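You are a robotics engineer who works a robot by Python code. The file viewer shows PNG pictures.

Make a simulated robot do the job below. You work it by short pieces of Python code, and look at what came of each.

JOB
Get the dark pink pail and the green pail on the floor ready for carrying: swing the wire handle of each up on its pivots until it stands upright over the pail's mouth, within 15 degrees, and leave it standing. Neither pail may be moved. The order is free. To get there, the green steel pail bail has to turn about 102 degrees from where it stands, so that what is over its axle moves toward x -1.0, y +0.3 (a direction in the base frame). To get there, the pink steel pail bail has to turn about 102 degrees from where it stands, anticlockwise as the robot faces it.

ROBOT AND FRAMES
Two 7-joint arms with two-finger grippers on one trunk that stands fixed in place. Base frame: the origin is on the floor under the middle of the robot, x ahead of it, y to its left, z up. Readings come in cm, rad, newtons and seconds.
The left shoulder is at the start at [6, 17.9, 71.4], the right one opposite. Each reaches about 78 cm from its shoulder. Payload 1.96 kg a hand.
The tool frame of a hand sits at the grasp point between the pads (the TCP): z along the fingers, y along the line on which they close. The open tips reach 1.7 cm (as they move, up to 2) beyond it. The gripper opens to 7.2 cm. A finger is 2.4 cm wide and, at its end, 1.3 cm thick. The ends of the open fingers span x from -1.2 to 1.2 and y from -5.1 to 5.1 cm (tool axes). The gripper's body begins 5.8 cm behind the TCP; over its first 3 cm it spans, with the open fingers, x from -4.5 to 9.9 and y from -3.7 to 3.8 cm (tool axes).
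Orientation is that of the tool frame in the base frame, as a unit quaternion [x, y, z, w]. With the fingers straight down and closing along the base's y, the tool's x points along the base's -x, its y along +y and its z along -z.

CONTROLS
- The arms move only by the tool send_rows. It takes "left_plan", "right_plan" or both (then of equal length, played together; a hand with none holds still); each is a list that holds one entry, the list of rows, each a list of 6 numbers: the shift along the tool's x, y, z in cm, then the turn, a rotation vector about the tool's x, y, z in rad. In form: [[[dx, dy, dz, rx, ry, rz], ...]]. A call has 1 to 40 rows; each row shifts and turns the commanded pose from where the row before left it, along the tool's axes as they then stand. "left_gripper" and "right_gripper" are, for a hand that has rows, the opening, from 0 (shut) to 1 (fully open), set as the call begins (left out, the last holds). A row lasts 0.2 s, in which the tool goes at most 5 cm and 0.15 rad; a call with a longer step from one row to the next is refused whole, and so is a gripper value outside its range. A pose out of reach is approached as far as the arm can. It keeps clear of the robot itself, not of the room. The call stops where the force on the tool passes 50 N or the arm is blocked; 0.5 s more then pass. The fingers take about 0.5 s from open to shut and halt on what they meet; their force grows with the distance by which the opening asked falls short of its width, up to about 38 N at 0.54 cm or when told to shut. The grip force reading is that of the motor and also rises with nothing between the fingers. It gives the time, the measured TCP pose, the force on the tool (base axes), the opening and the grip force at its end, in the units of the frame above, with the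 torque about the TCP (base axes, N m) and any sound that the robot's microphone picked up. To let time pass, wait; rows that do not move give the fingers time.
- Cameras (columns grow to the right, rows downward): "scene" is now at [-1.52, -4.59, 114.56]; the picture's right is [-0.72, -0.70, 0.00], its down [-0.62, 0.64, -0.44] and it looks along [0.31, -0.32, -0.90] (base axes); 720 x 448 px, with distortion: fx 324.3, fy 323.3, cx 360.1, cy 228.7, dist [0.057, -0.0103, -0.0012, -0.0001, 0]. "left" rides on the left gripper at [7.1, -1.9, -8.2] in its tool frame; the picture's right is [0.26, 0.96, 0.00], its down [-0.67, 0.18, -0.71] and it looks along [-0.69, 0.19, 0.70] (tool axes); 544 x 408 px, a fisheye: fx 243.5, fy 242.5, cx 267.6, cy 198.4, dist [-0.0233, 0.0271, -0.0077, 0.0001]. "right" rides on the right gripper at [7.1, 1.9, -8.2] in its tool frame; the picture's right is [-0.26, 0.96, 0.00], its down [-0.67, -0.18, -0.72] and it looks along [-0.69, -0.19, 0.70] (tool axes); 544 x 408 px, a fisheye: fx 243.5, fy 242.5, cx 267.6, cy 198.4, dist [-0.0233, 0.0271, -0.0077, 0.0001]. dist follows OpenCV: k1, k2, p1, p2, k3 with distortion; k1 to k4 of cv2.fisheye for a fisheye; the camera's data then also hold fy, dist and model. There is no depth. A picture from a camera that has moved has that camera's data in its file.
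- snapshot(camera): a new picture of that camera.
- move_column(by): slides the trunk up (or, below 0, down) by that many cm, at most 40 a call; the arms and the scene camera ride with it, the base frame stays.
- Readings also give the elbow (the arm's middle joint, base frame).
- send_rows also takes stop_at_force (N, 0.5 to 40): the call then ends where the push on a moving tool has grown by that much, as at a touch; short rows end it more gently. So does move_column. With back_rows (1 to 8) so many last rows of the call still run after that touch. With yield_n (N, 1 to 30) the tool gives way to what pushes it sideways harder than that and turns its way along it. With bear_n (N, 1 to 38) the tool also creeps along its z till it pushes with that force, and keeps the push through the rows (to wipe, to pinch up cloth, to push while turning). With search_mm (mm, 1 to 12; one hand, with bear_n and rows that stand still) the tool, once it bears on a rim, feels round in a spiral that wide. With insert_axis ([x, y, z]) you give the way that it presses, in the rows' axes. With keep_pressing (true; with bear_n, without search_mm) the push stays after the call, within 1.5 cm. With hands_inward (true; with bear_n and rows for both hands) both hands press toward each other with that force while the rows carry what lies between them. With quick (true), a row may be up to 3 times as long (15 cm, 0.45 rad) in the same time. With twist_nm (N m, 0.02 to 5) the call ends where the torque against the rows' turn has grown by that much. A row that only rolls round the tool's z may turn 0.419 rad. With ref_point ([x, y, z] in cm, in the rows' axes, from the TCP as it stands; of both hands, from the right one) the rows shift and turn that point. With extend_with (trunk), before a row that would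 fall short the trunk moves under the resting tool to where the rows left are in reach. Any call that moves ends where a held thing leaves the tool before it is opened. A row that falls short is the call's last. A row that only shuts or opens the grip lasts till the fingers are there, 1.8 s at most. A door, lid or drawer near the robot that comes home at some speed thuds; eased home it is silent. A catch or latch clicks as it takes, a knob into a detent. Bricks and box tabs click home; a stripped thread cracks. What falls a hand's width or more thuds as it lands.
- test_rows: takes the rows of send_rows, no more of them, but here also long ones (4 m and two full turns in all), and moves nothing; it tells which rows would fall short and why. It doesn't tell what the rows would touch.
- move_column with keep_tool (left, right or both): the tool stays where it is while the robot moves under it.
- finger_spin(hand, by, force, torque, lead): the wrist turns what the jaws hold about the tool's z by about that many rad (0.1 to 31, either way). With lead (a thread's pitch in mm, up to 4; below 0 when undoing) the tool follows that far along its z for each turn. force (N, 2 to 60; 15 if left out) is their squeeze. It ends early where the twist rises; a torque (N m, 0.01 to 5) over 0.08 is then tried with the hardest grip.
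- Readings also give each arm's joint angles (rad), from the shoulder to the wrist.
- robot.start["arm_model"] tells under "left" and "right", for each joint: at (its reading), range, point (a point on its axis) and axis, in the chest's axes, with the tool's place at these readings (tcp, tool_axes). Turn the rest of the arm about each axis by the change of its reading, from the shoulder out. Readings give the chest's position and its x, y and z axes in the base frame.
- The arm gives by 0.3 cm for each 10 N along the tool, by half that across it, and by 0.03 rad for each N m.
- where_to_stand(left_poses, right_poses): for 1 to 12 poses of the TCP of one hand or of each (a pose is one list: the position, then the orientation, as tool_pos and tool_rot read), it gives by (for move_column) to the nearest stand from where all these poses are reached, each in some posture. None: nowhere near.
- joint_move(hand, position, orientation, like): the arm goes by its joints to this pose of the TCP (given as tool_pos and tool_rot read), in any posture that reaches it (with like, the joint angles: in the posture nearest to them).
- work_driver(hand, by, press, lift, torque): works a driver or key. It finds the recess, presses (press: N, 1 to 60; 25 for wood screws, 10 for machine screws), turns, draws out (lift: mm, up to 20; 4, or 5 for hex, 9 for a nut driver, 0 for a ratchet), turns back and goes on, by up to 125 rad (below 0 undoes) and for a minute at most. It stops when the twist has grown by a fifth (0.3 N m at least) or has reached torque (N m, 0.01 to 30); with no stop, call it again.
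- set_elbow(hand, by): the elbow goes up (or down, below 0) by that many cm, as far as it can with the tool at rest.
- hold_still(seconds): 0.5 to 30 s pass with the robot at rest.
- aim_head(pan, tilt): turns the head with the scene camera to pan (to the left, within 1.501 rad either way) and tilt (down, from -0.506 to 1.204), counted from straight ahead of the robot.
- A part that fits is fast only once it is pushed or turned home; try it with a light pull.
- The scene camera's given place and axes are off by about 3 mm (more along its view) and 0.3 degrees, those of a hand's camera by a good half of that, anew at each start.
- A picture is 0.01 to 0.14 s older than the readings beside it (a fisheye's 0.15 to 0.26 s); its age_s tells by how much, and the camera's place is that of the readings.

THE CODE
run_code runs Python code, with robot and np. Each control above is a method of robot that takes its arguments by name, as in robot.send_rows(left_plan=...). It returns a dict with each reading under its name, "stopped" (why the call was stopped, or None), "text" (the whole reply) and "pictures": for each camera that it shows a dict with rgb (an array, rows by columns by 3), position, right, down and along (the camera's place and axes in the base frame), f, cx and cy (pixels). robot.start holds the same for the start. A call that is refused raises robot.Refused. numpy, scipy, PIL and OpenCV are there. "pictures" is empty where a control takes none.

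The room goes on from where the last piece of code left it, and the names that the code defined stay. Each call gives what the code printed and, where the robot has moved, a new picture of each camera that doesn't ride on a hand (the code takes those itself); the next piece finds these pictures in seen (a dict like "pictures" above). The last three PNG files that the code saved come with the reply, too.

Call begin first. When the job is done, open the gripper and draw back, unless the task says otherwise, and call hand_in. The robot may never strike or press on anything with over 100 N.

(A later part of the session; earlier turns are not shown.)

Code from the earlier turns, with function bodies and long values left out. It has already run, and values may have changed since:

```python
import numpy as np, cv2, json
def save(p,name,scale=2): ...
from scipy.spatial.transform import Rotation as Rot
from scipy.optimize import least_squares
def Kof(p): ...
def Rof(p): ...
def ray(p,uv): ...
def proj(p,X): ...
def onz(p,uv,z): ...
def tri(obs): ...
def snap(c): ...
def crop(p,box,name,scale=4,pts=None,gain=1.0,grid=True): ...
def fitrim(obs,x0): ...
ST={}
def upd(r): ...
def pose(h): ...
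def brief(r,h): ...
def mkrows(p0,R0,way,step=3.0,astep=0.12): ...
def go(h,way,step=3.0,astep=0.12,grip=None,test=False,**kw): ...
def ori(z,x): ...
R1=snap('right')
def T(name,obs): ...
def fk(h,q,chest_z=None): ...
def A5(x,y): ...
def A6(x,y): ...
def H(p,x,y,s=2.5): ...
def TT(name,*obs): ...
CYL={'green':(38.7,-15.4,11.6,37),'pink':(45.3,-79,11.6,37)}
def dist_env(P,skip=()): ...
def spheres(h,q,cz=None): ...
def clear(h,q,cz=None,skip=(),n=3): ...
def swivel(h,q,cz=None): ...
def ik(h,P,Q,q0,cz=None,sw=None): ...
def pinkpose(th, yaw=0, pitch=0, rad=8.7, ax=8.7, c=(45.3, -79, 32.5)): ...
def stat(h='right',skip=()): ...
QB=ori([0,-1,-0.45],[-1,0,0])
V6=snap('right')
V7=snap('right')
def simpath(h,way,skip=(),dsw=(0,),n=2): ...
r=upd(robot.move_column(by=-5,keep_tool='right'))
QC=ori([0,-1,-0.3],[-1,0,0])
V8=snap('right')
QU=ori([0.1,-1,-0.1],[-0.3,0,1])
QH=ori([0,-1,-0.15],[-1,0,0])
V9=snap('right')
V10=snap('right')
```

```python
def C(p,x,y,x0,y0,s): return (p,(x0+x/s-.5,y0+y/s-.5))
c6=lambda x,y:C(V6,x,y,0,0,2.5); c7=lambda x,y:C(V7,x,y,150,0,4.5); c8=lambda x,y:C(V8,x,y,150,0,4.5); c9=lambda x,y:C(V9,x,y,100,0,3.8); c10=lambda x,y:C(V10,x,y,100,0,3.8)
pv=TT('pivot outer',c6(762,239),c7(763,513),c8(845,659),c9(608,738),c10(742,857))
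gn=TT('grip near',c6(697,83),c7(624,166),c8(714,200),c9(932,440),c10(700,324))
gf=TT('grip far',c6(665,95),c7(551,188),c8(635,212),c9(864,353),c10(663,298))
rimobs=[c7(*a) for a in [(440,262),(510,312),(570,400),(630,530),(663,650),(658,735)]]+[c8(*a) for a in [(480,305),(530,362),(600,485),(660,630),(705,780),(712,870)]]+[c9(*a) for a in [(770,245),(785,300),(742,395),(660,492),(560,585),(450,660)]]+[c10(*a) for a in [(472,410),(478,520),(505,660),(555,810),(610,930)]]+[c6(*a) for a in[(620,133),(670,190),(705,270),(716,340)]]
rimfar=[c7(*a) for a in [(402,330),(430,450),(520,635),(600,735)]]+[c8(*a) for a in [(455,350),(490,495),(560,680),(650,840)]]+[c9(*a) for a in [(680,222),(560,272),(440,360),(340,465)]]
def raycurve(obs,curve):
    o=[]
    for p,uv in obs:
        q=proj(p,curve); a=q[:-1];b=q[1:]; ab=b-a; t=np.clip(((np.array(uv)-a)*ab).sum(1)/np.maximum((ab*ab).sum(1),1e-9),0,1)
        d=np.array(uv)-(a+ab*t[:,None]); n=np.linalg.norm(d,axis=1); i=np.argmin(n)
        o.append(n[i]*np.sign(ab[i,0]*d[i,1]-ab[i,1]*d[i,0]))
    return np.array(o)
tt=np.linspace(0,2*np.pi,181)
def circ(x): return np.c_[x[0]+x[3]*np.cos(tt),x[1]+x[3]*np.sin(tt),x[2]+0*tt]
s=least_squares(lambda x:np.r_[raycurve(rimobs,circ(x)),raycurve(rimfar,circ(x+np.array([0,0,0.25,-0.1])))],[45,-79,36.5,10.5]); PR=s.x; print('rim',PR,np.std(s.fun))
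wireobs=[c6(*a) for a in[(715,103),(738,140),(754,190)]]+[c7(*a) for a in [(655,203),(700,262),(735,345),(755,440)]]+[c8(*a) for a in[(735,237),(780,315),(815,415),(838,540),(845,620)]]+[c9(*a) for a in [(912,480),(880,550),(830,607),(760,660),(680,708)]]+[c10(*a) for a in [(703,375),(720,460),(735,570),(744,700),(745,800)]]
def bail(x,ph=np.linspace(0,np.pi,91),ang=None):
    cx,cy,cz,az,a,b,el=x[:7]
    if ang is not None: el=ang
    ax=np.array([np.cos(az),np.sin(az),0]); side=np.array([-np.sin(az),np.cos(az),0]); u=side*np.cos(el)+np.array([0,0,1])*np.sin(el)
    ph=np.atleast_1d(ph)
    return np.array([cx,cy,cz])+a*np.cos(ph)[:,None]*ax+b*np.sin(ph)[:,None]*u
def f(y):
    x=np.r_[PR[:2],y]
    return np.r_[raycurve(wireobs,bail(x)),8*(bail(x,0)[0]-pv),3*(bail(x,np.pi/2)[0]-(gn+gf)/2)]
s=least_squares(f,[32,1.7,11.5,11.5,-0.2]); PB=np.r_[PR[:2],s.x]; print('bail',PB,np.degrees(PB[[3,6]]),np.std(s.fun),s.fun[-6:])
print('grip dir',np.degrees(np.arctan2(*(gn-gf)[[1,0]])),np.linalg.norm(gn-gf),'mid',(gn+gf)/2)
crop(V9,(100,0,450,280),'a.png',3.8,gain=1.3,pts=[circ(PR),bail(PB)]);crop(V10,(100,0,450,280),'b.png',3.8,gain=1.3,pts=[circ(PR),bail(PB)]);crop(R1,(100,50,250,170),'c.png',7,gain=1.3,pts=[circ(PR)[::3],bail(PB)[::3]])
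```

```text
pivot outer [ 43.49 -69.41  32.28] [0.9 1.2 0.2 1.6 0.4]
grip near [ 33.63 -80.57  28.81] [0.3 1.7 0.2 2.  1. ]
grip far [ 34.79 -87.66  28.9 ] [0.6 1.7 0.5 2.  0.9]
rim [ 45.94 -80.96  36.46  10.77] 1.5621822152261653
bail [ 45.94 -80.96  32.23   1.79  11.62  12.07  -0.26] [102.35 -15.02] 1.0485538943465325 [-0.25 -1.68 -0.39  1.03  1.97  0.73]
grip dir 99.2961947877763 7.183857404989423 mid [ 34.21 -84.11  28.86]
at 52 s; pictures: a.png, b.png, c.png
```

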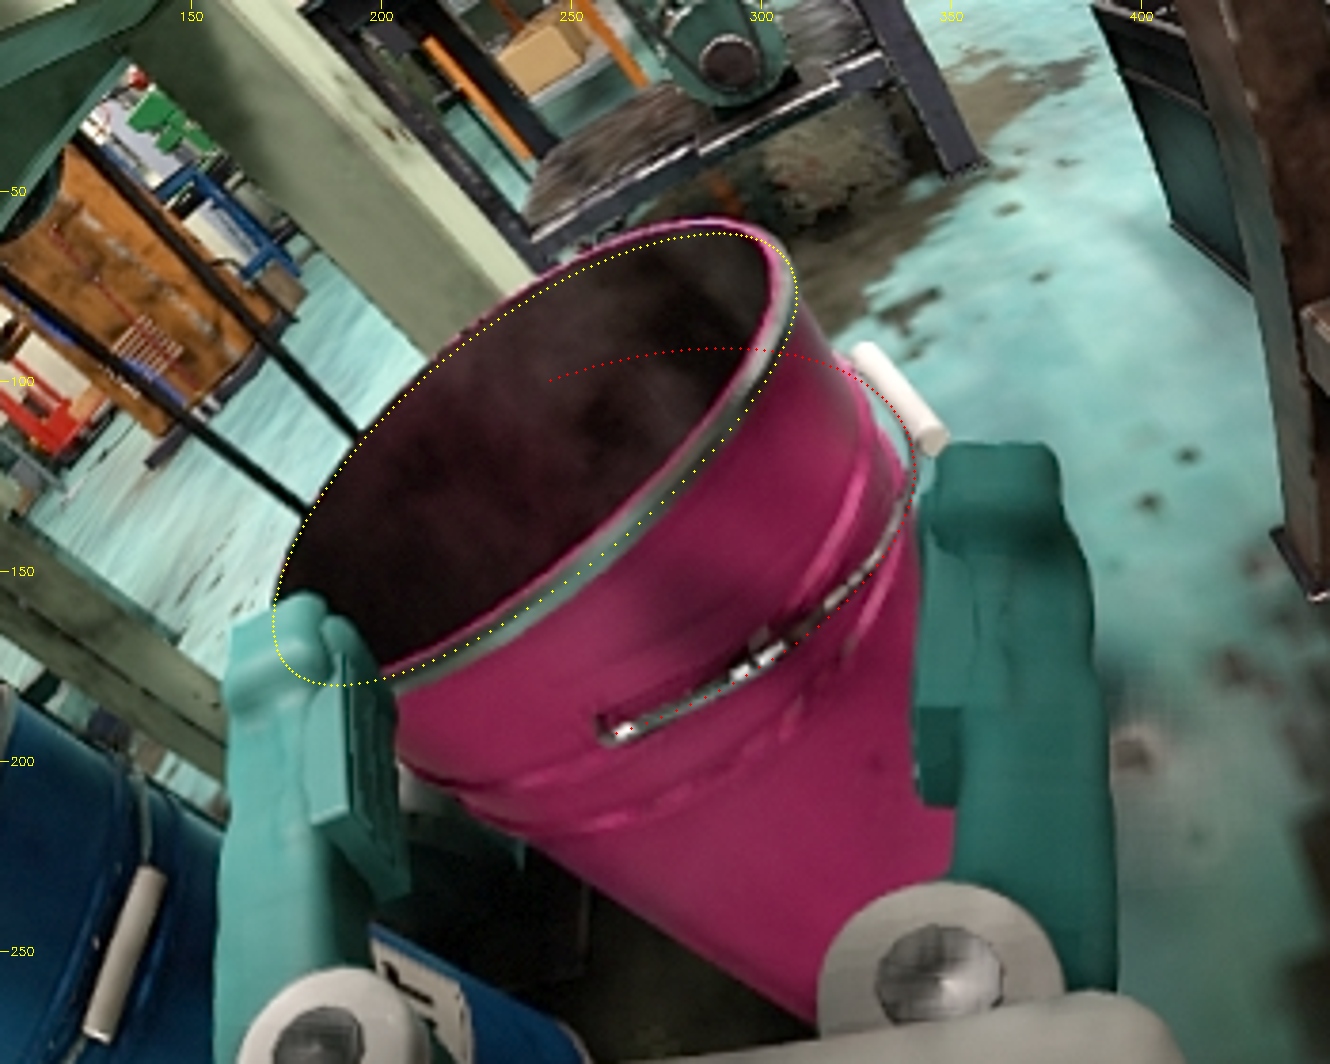

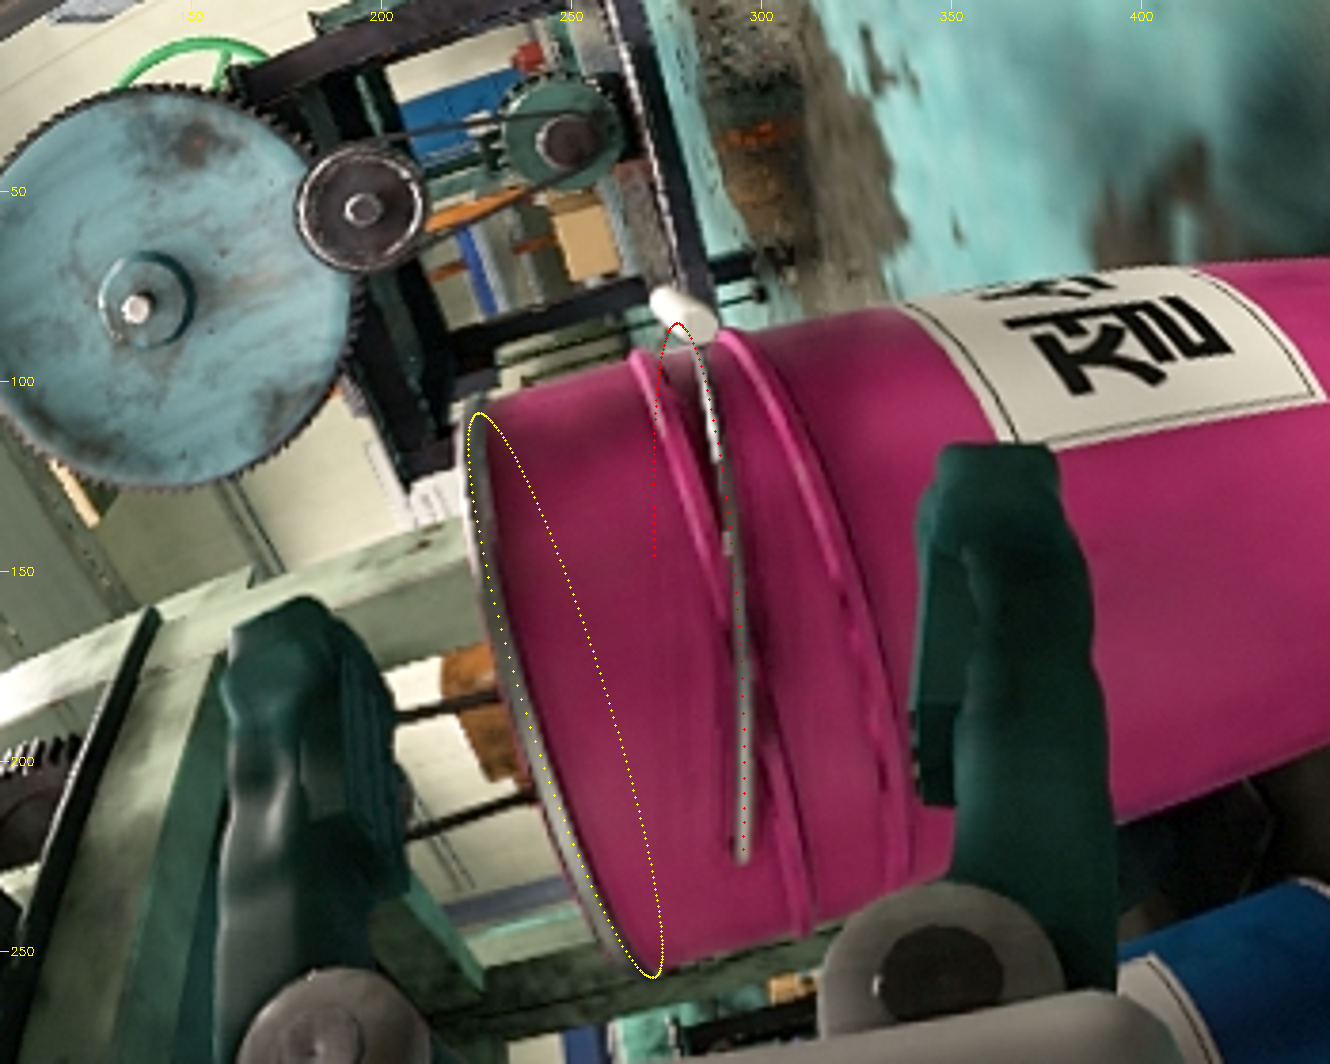

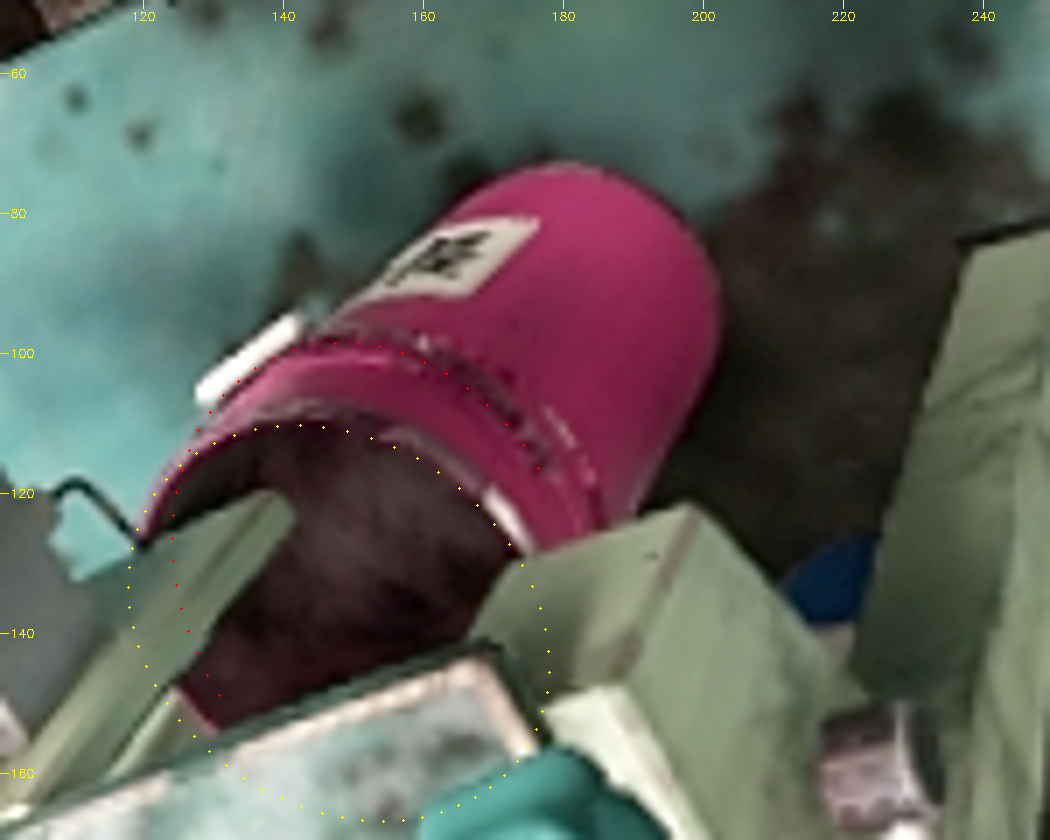

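```python
CYL['pink']=(45.94,-80.96,11.0,36.9)
def setgrip(h,g,n=3):
    r=upd(robot.send_rows(**{h+'_plan':[[[0]*6]*n],h+'_gripper':g})); print('width',r[h+'_gripper_width'],r[h+'_grasp_force']); return r
ims=[]
for g in (0.0,0.3):
    setgrip('right',g,5); p=snap('right'); ims.append(p)
def toolpts(h,X):
    P,R=pose(h); return P+R.apply(np.array(X,float))
for p,w,n in zip(ims,(0,0.3*7.2),'ab'):
    pts=[toolpts('right',[(x,sg*w/2,z) for x in (-1.2,1.2) for z in np.arange(-2,2.01,0.25)]+[(x,sg*w/2,2.0) for x in np.arange(-1.2,1.21,0.2)]) for sg in(1,-1)]+[toolpts('right',[(0,0,0)])]
    crop(p,(140,60,420,330),n+'.png',4.5,gain=1.6,pts=pts)
def frame(B):
    az=B[3]; ax=np.array([np.cos(az),np.sin(az),0]); side=np.array([-np.sin(az),np.cos(az),0]); return np.array(B[:3]),ax,side
def ppose(el,a,r_,roll=None,yaw=0,pitch=0,B=None):
    c,ax,side=frame(PB if B is None else B); e=np.radians(el); Z=np.array([0,0,1.])
    u=side*np.cos(e)+Z*np.sin(e); ro=e if roll is None else np.radians(roll); ur=side*np.cos(ro)+Z*np.sin(ro)
    z=-ax-ur*np.tan(np.radians(yaw))-Z*np.tan(np.radians(pitch))
    return c+ax*a+u*r_,ori(z,ur)
for cz in (46,51):
  for sw in (45,60,75):
    q=np.array(ST['right_joint angles'])
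    for el in (-13,25,60,90):
        P,Q_=ppose(el,3.4,13.15); q,e=ik('right',P,Q_,q,cz,sw)
        print(cz,sw,el,q,round(e,2),round(swivel('right',q,cz)),clear('right',q,cz))
```

```text
width 0.0 34.3
width 2.21 0.1
46 45 -13 [ 0.66  1.44 -0.74  1.17 -2.47  0.7   2.07] 0.0 45 [(0.1, 'fleg', 'upper'), (2.2, 'pink', 'hand'), (4.6, 'fplate', 'upper')]
46 45 25 [ 0.58  1.24 -0.83  1.3  -2.57  0.59  1.46] 0.0 45 [(1.5, 'fleg', 'upper'), (1.7, 'pink', 'hand'), (3.7, 'fplate', 'upper')]
46 45 60 [ 0.49  1.16 -0.88  1.23 -2.38  0.43  0.64] 0.0 45 [(2.4, 'pink', 'hand'), (3.0, 'fleg', 'upper'), (3.6, 'oilplate', 'hand')]
46 45 90 [ 0.47  1.21 -0.86  1.01 -1.88  0.36 -0.39] 0.0 45 [(3.4, 'fleg', 'upper'), (3.4, 'pink', 'hand'), (3.6, 'oilplate', 'hand')]
46 60 -13 [ 0.56  1.55 -0.96  1.17 -2.38  0.61  2.24] 0.0 60 [(1.7, 'fleg', 'upper'), (2.2, 'pink', 'hand'), (5.5, 'fshelf', 'hand')]
46 60 25 [ 0.47  1.38 -1.06  1.3  -2.55  0.51  1.7 ] 0.0 60 [(1.7, 'pink', 'hand'), (3.2, 'fleg', 'upper'), (5.9, 'fplate', 'upper')]
46 60 60 [ 0.4   1.3  -1.11  1.23 -2.41  0.34  0.92] 0.0 60 [(2.4, 'pink', 'hand'), (3.6, 'oilplate', 'hand'), (4.5, 'fleg', 'upper')]
46 60 90 [ 0.39  1.32 -1.1   1.01 -1.73  0.25 -0.3 ] 0.0 60 [(3.4, 'pink', 'hand'), (3.6, 'oilplate', 'hand'), (3.7, 'gleg', 'wrist')]
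46 75 -13 [ 0.49  1.69 -1.17  1.17 -2.3   0.51  2.41] 0.0 75 [(2.2, 'pink', 'hand'), (2.9, 'fleg', 'upper'), (3.4, 'green', 'elbow')]
46 75 25 [ 0.41  1.53 -1.26  1.3  -2.58  0.43  1.97] 0.0 75 [(1.7, 'pink', 'hand'), (4.3, 'fleg', 'upper'), (4.3, 'green', 'elbow')]
46 75 60 [ 0.34  1.45 -1.33  1.23 -2.56  0.25  1.3 ] 0.0 75 [(2.4, 'pink', 'hand'), (3.6, 'oilplate', 'hand'), (5.3, 'fleg', 'upper')]
46 75 90 [ 0.34  1.45 -1.34  1.01 -1.54  0.13 -0.26] 0.0 75 [(3.4, 'pink', 'hand'), (3.6, 'oilplate', 'hand'), (3.7, 'gleg', 'wrist')]
51 45 -13 [ 0.72  1.58 -0.7   1.02 -2.39  0.73  2.  ] 0.0 45 [(-0.9, 'fleg', 'upper'), (2.2, 'fplate', 'upper'), (2.2, 'pink', 'hand')]
51 45 25 [ 0.62  1.35 -0.78  1.23 -2.49  0.65  1.42] 0.0 45 [(0.9, 'fleg', 'upper'), (1.7, 'pink', 'hand'), (2.5, 'fplate', 'upper')]
51 45 60 [ 0.52  1.26 -0.82  1.19 -2.34  0.51  0.63] 0.0 45 [(2.4, 'pink', 'hand'), (2.6, 'fleg', 'upper'), (3.6, 'oilplate', 'hand')]
51 45 90 [ 0.49  1.3  -0.82  0.98 -1.92  0.44 -0.31] 0.0 45 [(3.0, 'gbr2', 'fore'), (3.2, 'fleg', 'upper'), (3.4, 'pink', 'hand')]
51 60 -13 [ 0.63  1.68 -0.92  1.02 -2.26  0.64  2.13] 0.0 60 [(0.5, 'fleg', 'upper'), (2.2, 'pink', 'hand'), (3.9, 'fplate', 'upper')]
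51 60 25 [ 0.52  1.48 -1.    1.23 -2.43  0.56  1.61] 0.0 60 [(1.7, 'pink', 'hand'), (2.6, 'fleg', 'upper'), (4.1, 'fplate', 'upper')]
51 60 60 [ 0.42  1.39 -1.06  1.19 -2.3   0.41  0.84] 0.0 60 [(2.4, 'pink', 'hand'), (3.6, 'oilplate', 'hand'), (4.1, 'fleg', 'upper')]
51 60 90 [ 0.41  1.41 -1.06  0.98 -1.76  0.33 -0.23] 0.0 60 [(3.4, 'pink', 'hand'), (3.6, 'oilplate', 'hand'), (3.7, 'gbr2', 'fore')]
51 75 -13 [ 0.55  1.79 -1.13  1.02 -2.12  0.55  2.25] 0.0 75 [(1.6, 'fleg', 'upper'), (2.2, 'pink', 'hand'), (5.4, 'fplate', 'upper')]
51 75 25 [ 0.44  1.62 -1.21  1.23 -2.39  0.47  1.82] 0.0 75 [(1.7, 'pink', 'hand'), (3.7, 'fleg', 'upper'), (5.5, 'fplate', 'upper')]
51 75 60 [ 0.36  1.53 -1.27  1.19 -2.32  0.31  1.1 ] 0.0 75 [(2.4, 'pink', 'hand'), (3.6, 'oilplate', 'hand'), (5.0, 'fleg', 'upper')]
51 75 90 [ 0.36  1.53 -1.29  0.98 -1.57  0.21 -0.19] 0.0 75 [(3.4, 'pink', 'hand'), (3.6, 'oilplate', 'hand'), (3.7, 'gleg', 'wrist')]
at 55 s; pictures: scene, a.png, b.png
```

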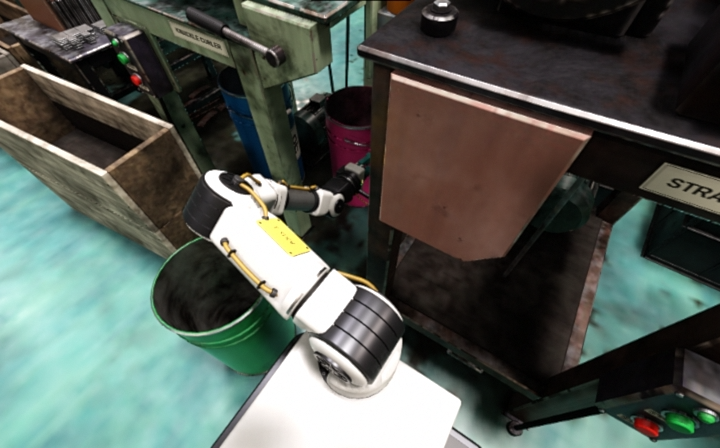

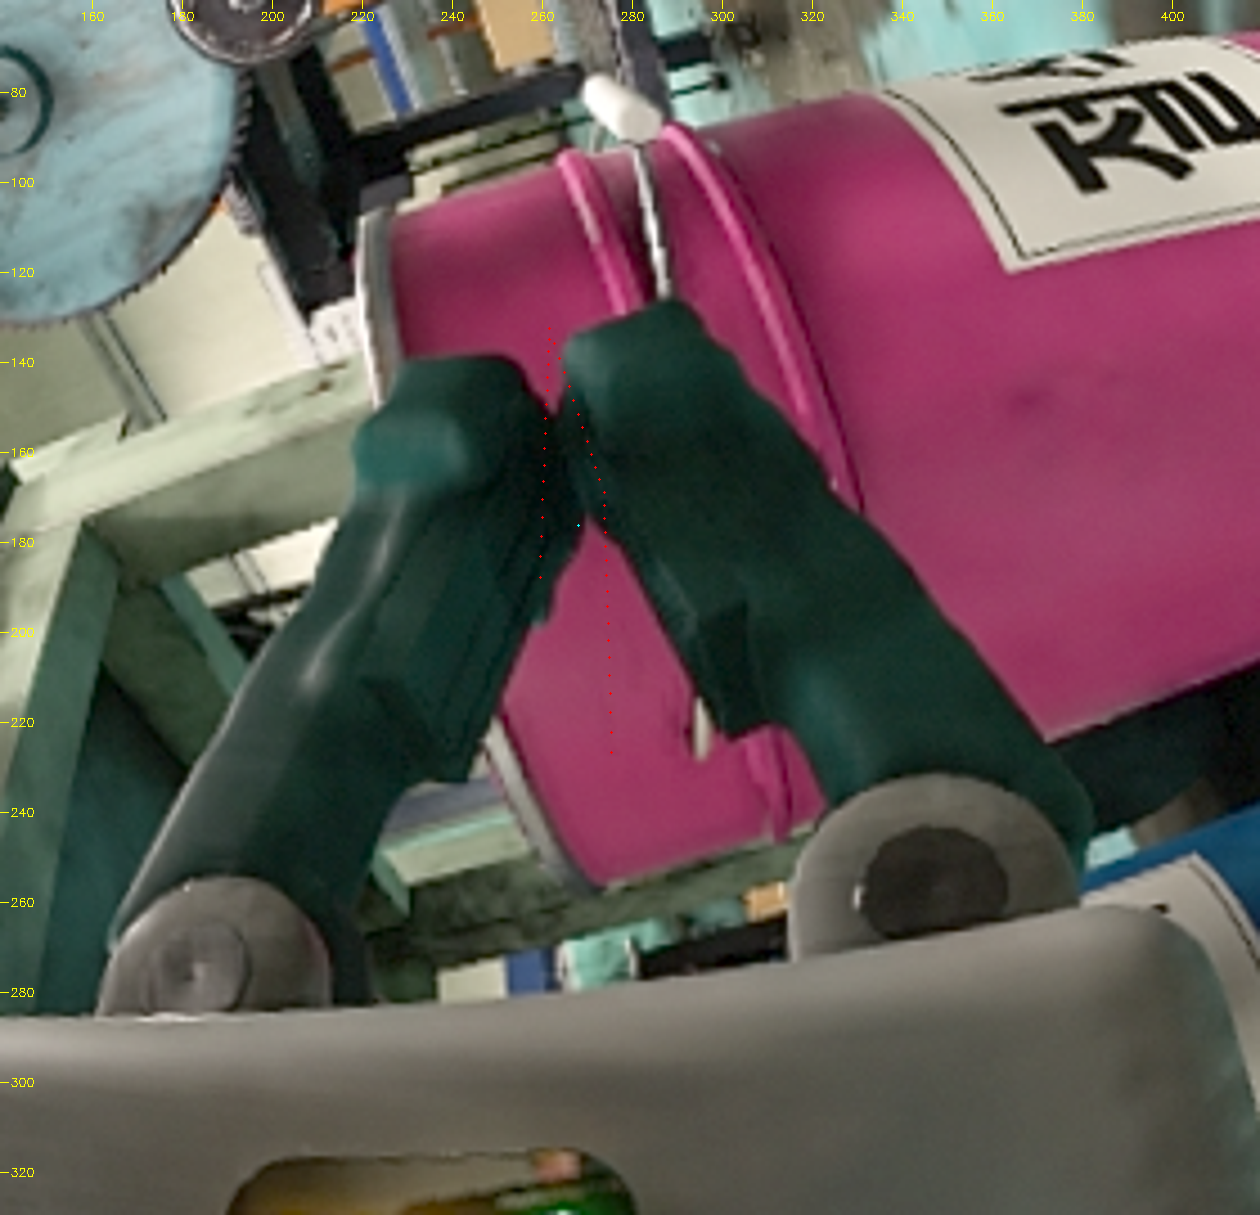

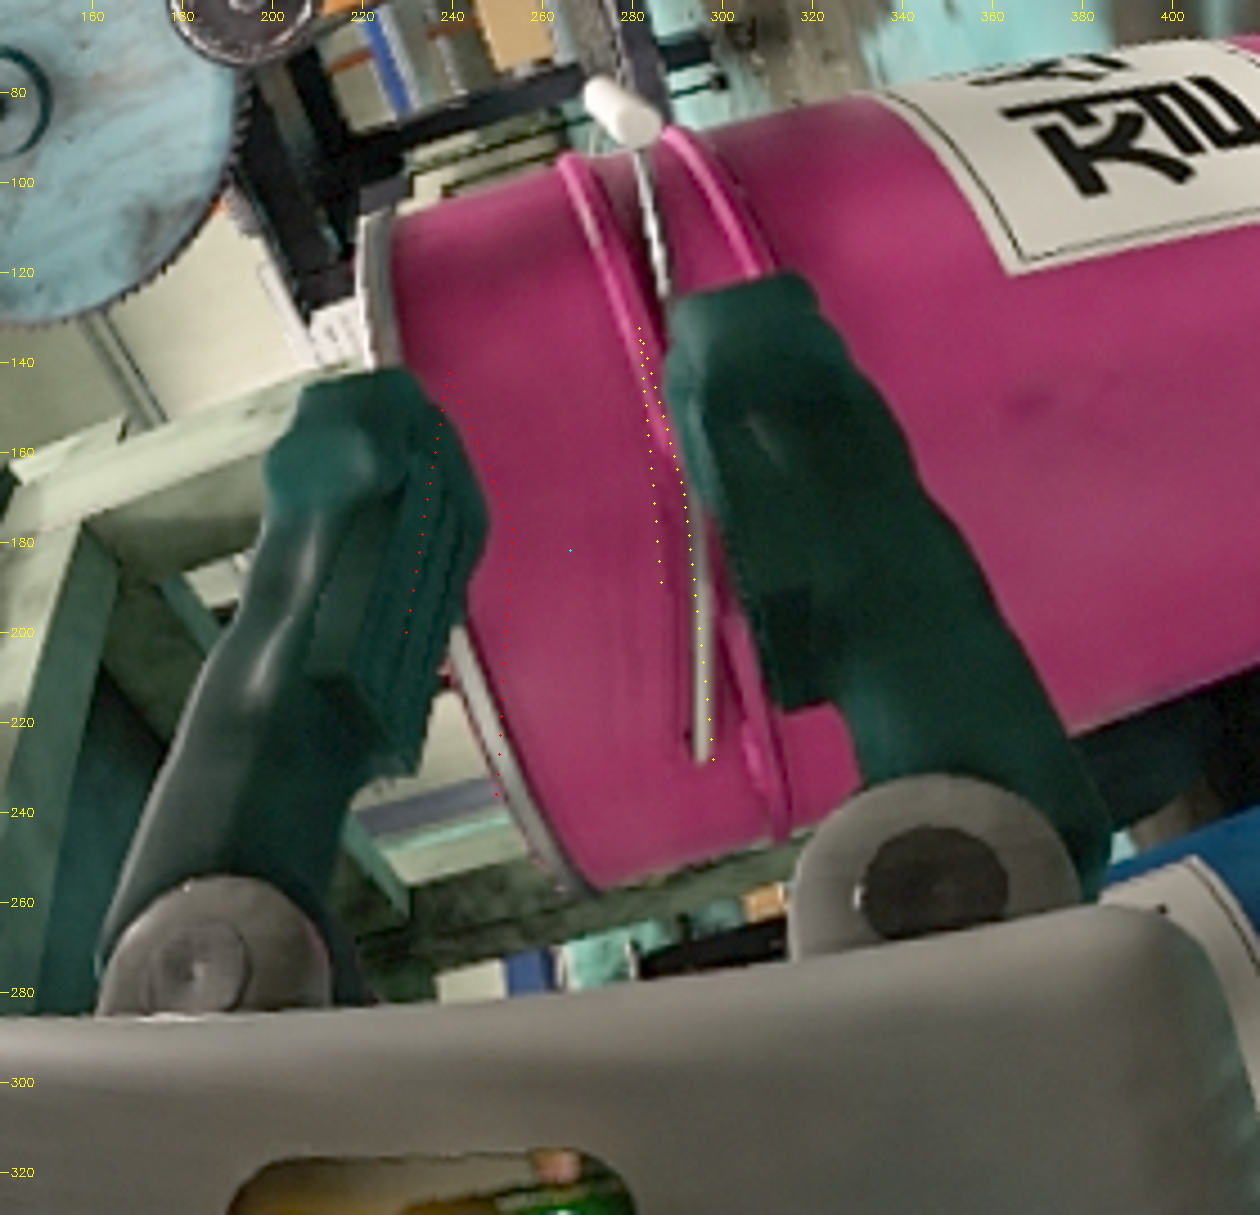

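```python
PB[2]=32.25; PB[6]=np.radians(-13.5)
def kpose(el,back=0,r_=1.8,yaw=8,B=None,depth=1.1,dt=0):
    B=PB if B is None else B
    c,ax,side=frame(B); e=np.radians(el); Z=np.array([0,0,1.])
    u=side*np.cos(e)+Z*np.sin(e); t=-side*np.sin(e)+Z*np.cos(e)
    a=B[4]*np.sqrt(1-(r_/B[5])**2)
    z=-(ax*np.cos(np.radians(yaw))+u*np.sin(np.radians(yaw)))
    return c+ax*a+u*r_+t*dt-z*(depth+back),ori(z,u)
for cz in (51,56):
  for sw in (35,50,65):
    q=np.array(ST['right_joint angles'])
    for el,bk in ((-13,4),(-13,0),(40,0),(90,0),(90,4)):
        P,Q_=kpose(el,bk); q,e=ik('right',P,Q_,q,cz,sw)
        print(cz,sw,el,bk,q,round(e,2),round(swivel('right',q,cz)),clear('right',q,cz))
```

```text
51 35 -13 4 [ 0.25  1.34 -0.68  1.62 -2.37  0.96  2.11] 0.17 43 [(7.2, 'fleg', 'upper'), (7.3, 'gleg', 'hand'), (7.5, 'fplate', 'upper')]
51 35 -13 0 [ 0.44  1.34 -0.57  1.43 -2.44  0.95  1.98] 0.0 35 [(4.4, 'fleg', 'upper'), (5.2, 'fplate', 'upper'), (6.3, 'pink', 'hand')]
51 35 40 0 [ 0.39  1.24 -0.61  1.49 -2.44  0.77  1.04] 0.0 35 [(5.1, 'fleg', 'upper'), (5.8, 'fplate', 'upper'), (6.2, 'pink', 'hand')]
51 35 90 0 [ 0.34  1.23 -0.62  1.42 -2.15  0.65 -0.07] 0.0 35 [(4.2, 'gleg', 'wrist'), (5.8, 'fleg', 'upper'), (6.4, 'fplate', 'upper')]
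51 35 90 4 [ 0.23  1.15 -0.64  1.61 -2.16  0.7  -0.01] 0.0 35 [(3.5, 'gleg', 'hand'), (7.5, 'fleg', 'upper'), (7.8, 'fplate', 'upper')]
51 50 -13 4 [ 0.19  1.41 -0.77  1.62 -2.32  0.91  2.18] 0.0 50 [(5.9, 'green', 'fore'), (7.4, 'gleg', 'hand'), (8.1, 'fleg', 'upper')]
51 50 -13 0 [ 0.29  1.45 -0.78  1.43 -2.33  0.84  2.13] 0.0 50 [(6.3, 'pink', 'hand'), (6.5, 'fleg', 'upper'), (7.2, 'fplate', 'upper')]
51 50 40 0 [ 0.24  1.36 -0.83  1.49 -2.38  0.66  1.23] 0.0 50 [(6.2, 'pink', 'hand'), (6.9, 'gleg', 'wrist'), (7.2, 'fleg', 'upper')]
51 50 90 0 [ 0.2   1.35 -0.85  1.42 -2.07  0.51  0.07] 0.0 50 [(4.2, 'gleg', 'wrist'), (6.4, 'pink', 'hand'), (7.8, 'fleg', 'upper')]
51 50 90 4 [ 0.07  1.29 -0.86  1.61 -2.09  0.56  0.15] 0.0 50 [(3.5, 'gleg', 'hand'), (8.4, 'green', 'fore'), (8.9, 'fplate', 'upper')]
51 65 -13 4 [ 0.05  1.56 -0.95  1.62 -2.23  0.78  2.33] 0.0 65 [(2.2, 'green', 'fore'), (7.4, 'gleg', 'hand'), (9.3, 'fplate', 'upper')]
51 65 -13 0 [ 0.18  1.59 -0.97  1.43 -2.23  0.72  2.27] 0.0 65 [(3.9, 'green', 'fore'), (6.3, 'pink', 'hand'), (7.3, 'gleg', 'hand')]
51 65 40 0 [ 0.13  1.51 -1.03  1.49 -2.35  0.54  1.44] 0.0 65 [(5.7, 'green', 'fore'), (6.2, 'pink', 'hand'), (6.9, 'gleg', 'wrist')]
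51 65 90 0 [ 0.09  1.5  -1.05  1.42 -2.01  0.37  0.24] 0.0 65 [(4.2, 'gleg', 'wrist'), (5.9, 'green', 'fore'), (6.4, 'pink', 'hand')]
51 65 90 4 [-0.05  1.46 -1.05  1.61 -2.06  0.4   0.33] 0.0 65 [(3.5, 'gleg', 'hand'), (5.6, 'green', 'fore'), (9.7, 'fplate', 'upper')]
56 35 -13 4 [ 0.26  1.52 -0.68  1.49 -2.27  0.96  2.11] 0.25 48 [(7.1, 'fleg', 'upper'), (7.3, 'gleg', 'hand'), (7.4, 'fplate', 'upper')]
56 35 -13 0 [ 0.46  1.5  -0.56  1.29 -2.37  0.96  1.97] 0.06 38 [(4.0, 'fleg', 'upper'), (4.9, 'fplate', 'upper'), (6.3, 'pink', 'hand')]
56 35 40 0 [ 0.44  1.38 -0.56  1.38 -2.39  0.82  1.02] 0.0 35 [(4.4, 'fleg', 'upper'), (5.3, 'fplate', 'upper'), (6.2, 'pink', 'hand')]
56 35 90 0 [ 0.39  1.37 -0.57  1.31 -2.12  0.7  -0.07] 0.0 35 [(4.2, 'gleg', 'wrist'), (5.2, 'fleg', 'upper'), (5.9, 'fplate', 'upper')]
56 35 90 4 [ 0.28  1.29 -0.58  1.51 -2.13  0.76  0.  ] 0.0 35 [(3.5, 'gleg', 'hand'), (6.9, 'fleg', 'upper'), (7.3, 'fplate', 'upper')]
56 50 -13 4 [ 0.24  1.54 -0.71  1.49 -2.25  0.96  2.14] 0.0 50 [(7.1, 'green', 'fore'), (7.4, 'fleg', 'upper'), (7.4, 'gleg', 'hand')]
56 50 -13 0 [ 0.35  1.59 -0.73  1.29 -2.25  0.88  2.07] 0.0 50 [(5.6, 'fleg', 'upper'), (6.3, 'fplate', 'upper'), (6.3, 'pink', 'hand')]
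56 50 40 0 [ 0.29  1.49 -0.77  1.38 -2.29  0.71  1.18] 0.0 50 [(6.2, 'pink', 'hand'), (6.5, 'fleg', 'upper'), (6.9, 'gleg', 'wrist')]
56 50 90 0 [ 0.25  1.47 -0.79  1.31 -2.    0.57  0.05] 0.0 50 [(4.2, 'gleg', 'wrist'), (6.4, 'pink', 'hand'), (7.1, 'fleg', 'upper')]
56 50 90 4 [ 0.12  1.41 -0.79  1.51 -2.03  0.62  0.13] 0.0 50 [(3.5, 'gleg', 'hand'), (8.5, 'fplate', 'upper'), (8.9, 'fleg', 'upper')]
56 65 -13 4 [ 0.11  1.68 -0.89  1.49 -2.12  0.82  2.26] 0.0 65 [(3.6, 'green', 'fore'), (7.4, 'gleg', 'hand'), (8.6, 'fplate', 'upper')]
56 65 -13 0 [ 0.24  1.71 -0.92  1.29 -2.11  0.76  2.19] 0.0 65 [(5.5, 'green', 'fore'), (6.3, 'pink', 'hand'), (7.2, 'fleg', 'upper')]
56 65 40 0 [ 0.18  1.62 -0.97  1.38 -2.21  0.59  1.34] 0.0 65 [(6.2, 'pink', 'hand'), (6.9, 'gleg', 'wrist'), (7.1, 'green', 'fore')]
56 65 90 0 [ 0.15  1.61 -0.99  1.31 -1.88  0.43  0.16] 0.0 65 [(4.2, 'gleg', 'wrist'), (6.4, 'pink', 'hand'), (7.3, 'green', 'fore')]
56 65 90 4 [ 0.    1.56 -0.98  1.51 -1.94  0.46  0.26] 0.0 65 [(3.5, 'gleg', 'hand'), (6.8, 'green', 'fore'), (9.4, 'fplate', 'upper')]
at 55 s; pictures: none, as the robot has not moved
```

```python
def quiet_go(h,way,step=1.5,astep=0.1,grip=None,**kw):
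    p,R=pose(h); rows=mkrows(p,R,way,step,astep)
    a={h+'_plan':[rows]}
    if grip is not None: a[h+'_gripper']=grip
    return upd(robot.send_rows(**a,**kw))
def gmove(h,P,Q_,seg=3.0,aseg=0.35,minc=2.5,skip=(),swmax=None,**kw):
    p0,R0_=pose(h); rv=(R0_.inv()*Q_).as_rotvec(); P=np.array(P,float)
    n=max(1,int(np.ceil(max(np.linalg.norm(P-p0)/seg,np.linalg.norm(rv)/aseg))))
    for i in range(1,n+1):
        r=quiet_go(h,[(p0+(P-p0)*i/n,R0_*Rot.from_rotvec(rv*i/n))],**kw)
        q=ST[h+'_joint angles']; c=clear(h,q,skip=skip,n=2); sw=swivel(h,q)
        print('  ',r[h+'_tool_pos'],'F',r[h+'_contact_force'],'sw',round(sw),c,'j6',q[5],r['stopped'] or '')
        if r['stopped'] or c[0][0]<minc: print('HALT'); return False
        if swmax is not None and sw>swmax:
            r=upd(robot.set_elbow(hand=h,by=3)); print('   elbow up ->',round(swivel(h,ST[h+'_joint angles'])))
    return True
r=upd(robot.move_column(by=3,keep_tool='right')); stat()
P,Q_=kpose(-13.5,3.5)
ok=gmove('right',P,Q_,swmax=62)
K1=snap('right')
def ov(p,name,B,h='right',box=(160,60,400,300),scale=5,extra=(),R_=None):
    pts=[bail(B,np.linspace(0,np.pi/2,30)),toolpts(h,[(0,0,z) for z in np.arange(0,6,0.5)])]+list(extra)
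    crop(p,box,name,scale,gain=1.5,pts=pts)
ov(K1,'a.png',PB)
```

```text
swivel 52 clear [(7.7, 'green', 'fore'), (9.1, 'fplate', 'upper'), (9.3, 'fshelf', 'hand'), (9.8, 'fleg', 'upper')]
   [34.42, -63.94, 32.62] F [-0.7, 0.0, -0.8] sw 52 [(7.4, 'green', 'fore'), (8.8, 'fplate', 'upper')] j6 0.735 
   [37.57, -65.02, 32.24] F [0.3, 0.1, -0.1] sw 57 [(6.0, 'green', 'fore'), (8.6, 'fplate', 'upper')] j6 0.775 
   [40.19, -65.74, 31.65] F [0.3, 0.1, -0.2] sw 68 [(2.9, 'green', 'fore'), (7.4, 'gleg', 'hand')] j6 0.78 
   elbow up -> 57
at 61 s; pictures: scene, a.png
```

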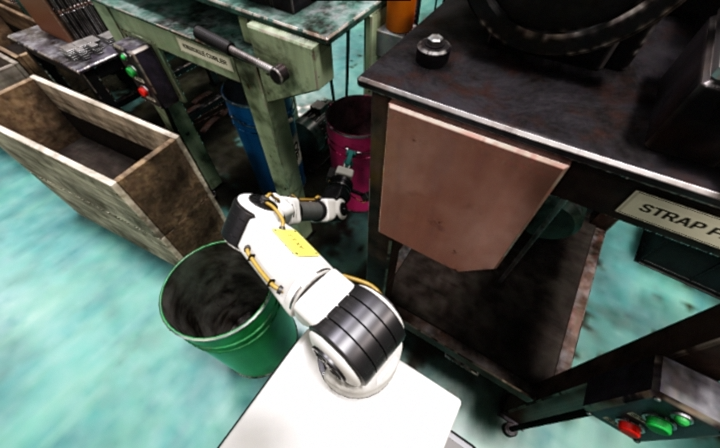

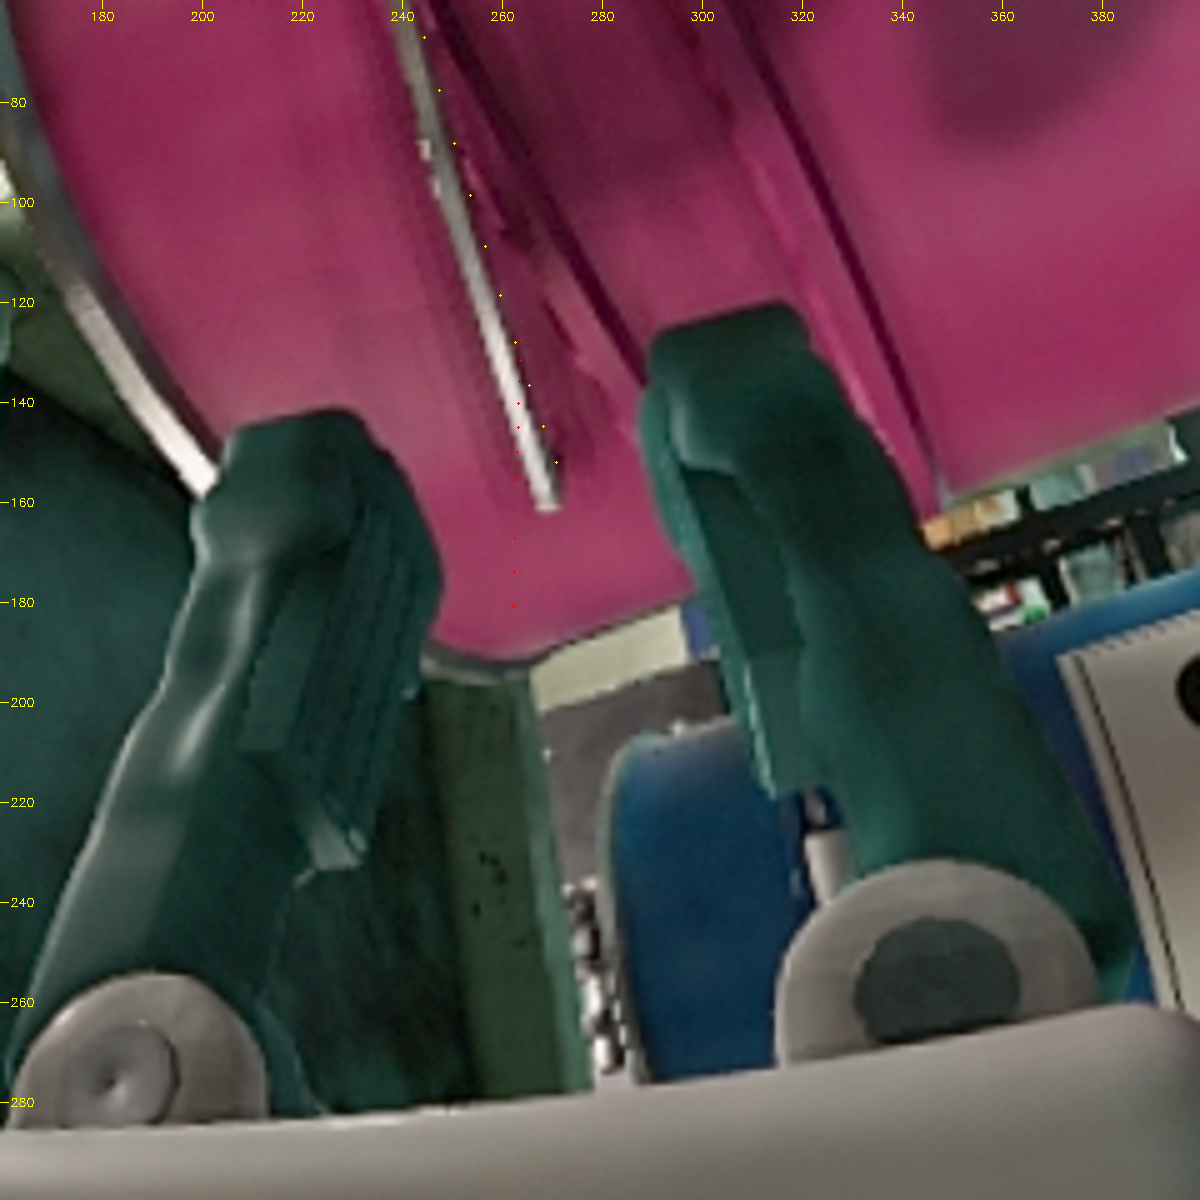

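```python
P,Q_=kpose(35,3.5); ok=gmove('right',P,Q_,aseg=0.3,swmax=62)
K2=snap('right'); ov(K2,'a.png',PB,box=(140,40,420,300),scale=4.5)
if ok:
    P,Q_=kpose(88,3.5); ok=gmove('right',P,Q_,aseg=0.3,swmax=64)
    K3=snap('right'); ov(K3,'b.png',PB,box=(140,40,420,300),scale=4.5)
    crop(K3,(0,0,544,408),'c.png',2.5,gain=1.4)
```

```text
[40.37, -65.83, 32.38] F [0.2, 0.0, 0.4] sw 68 [(3.4, 'green', 'fore'), (7.0, 'gleg', 'hand')] j6 0.724 
   elbow up -> 58
   [40.46, -65.88, 33.0] F [-0.7, -0.2, 0.7] sw 66 [(4.9, 'green', 'fore'), (7.1, 'gleg', 'hand')] j6 0.703 
   elbow up -> 55
   [40.4, -65.74, 33.79] F [0.6, 0.0, -0.6] sw 63 [(6.5, 'green', 'fore'), (7.1, 'gleg', 'hand')] j6 0.658 
   elbow up -> 53
   [41.04, -65.53, 33.98] F [-0.1, -0.1, -0.1] sw 57 [(6.4, 'gleg', 'hand'), (7.8, 'green', 'fore')] j6 0.656 
   [41.47, -65.5, 34.25] F [-0.1, -0.1, -0.2] sw 62 [(5.4, 'gleg', 'hand'), (7.2, 'green', 'fore')] j6 0.56 
   [41.96, -65.49, 34.55] F [0.1, -0.4, 0.2] sw 68 [(4.5, 'gleg', 'hand'), (5.9, 'green', 'fore')] j6 0.459 
   elbow up -> 57
   [42.4, -65.23, 34.66] F [0.2, -0.3, -0.5] sw 61 [(3.7, 'gleg', 'hand'), (7.3, 'green', 'fore')] j6 0.48
at 72 s; pictures: scene, a.png, b.png, c.png
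```

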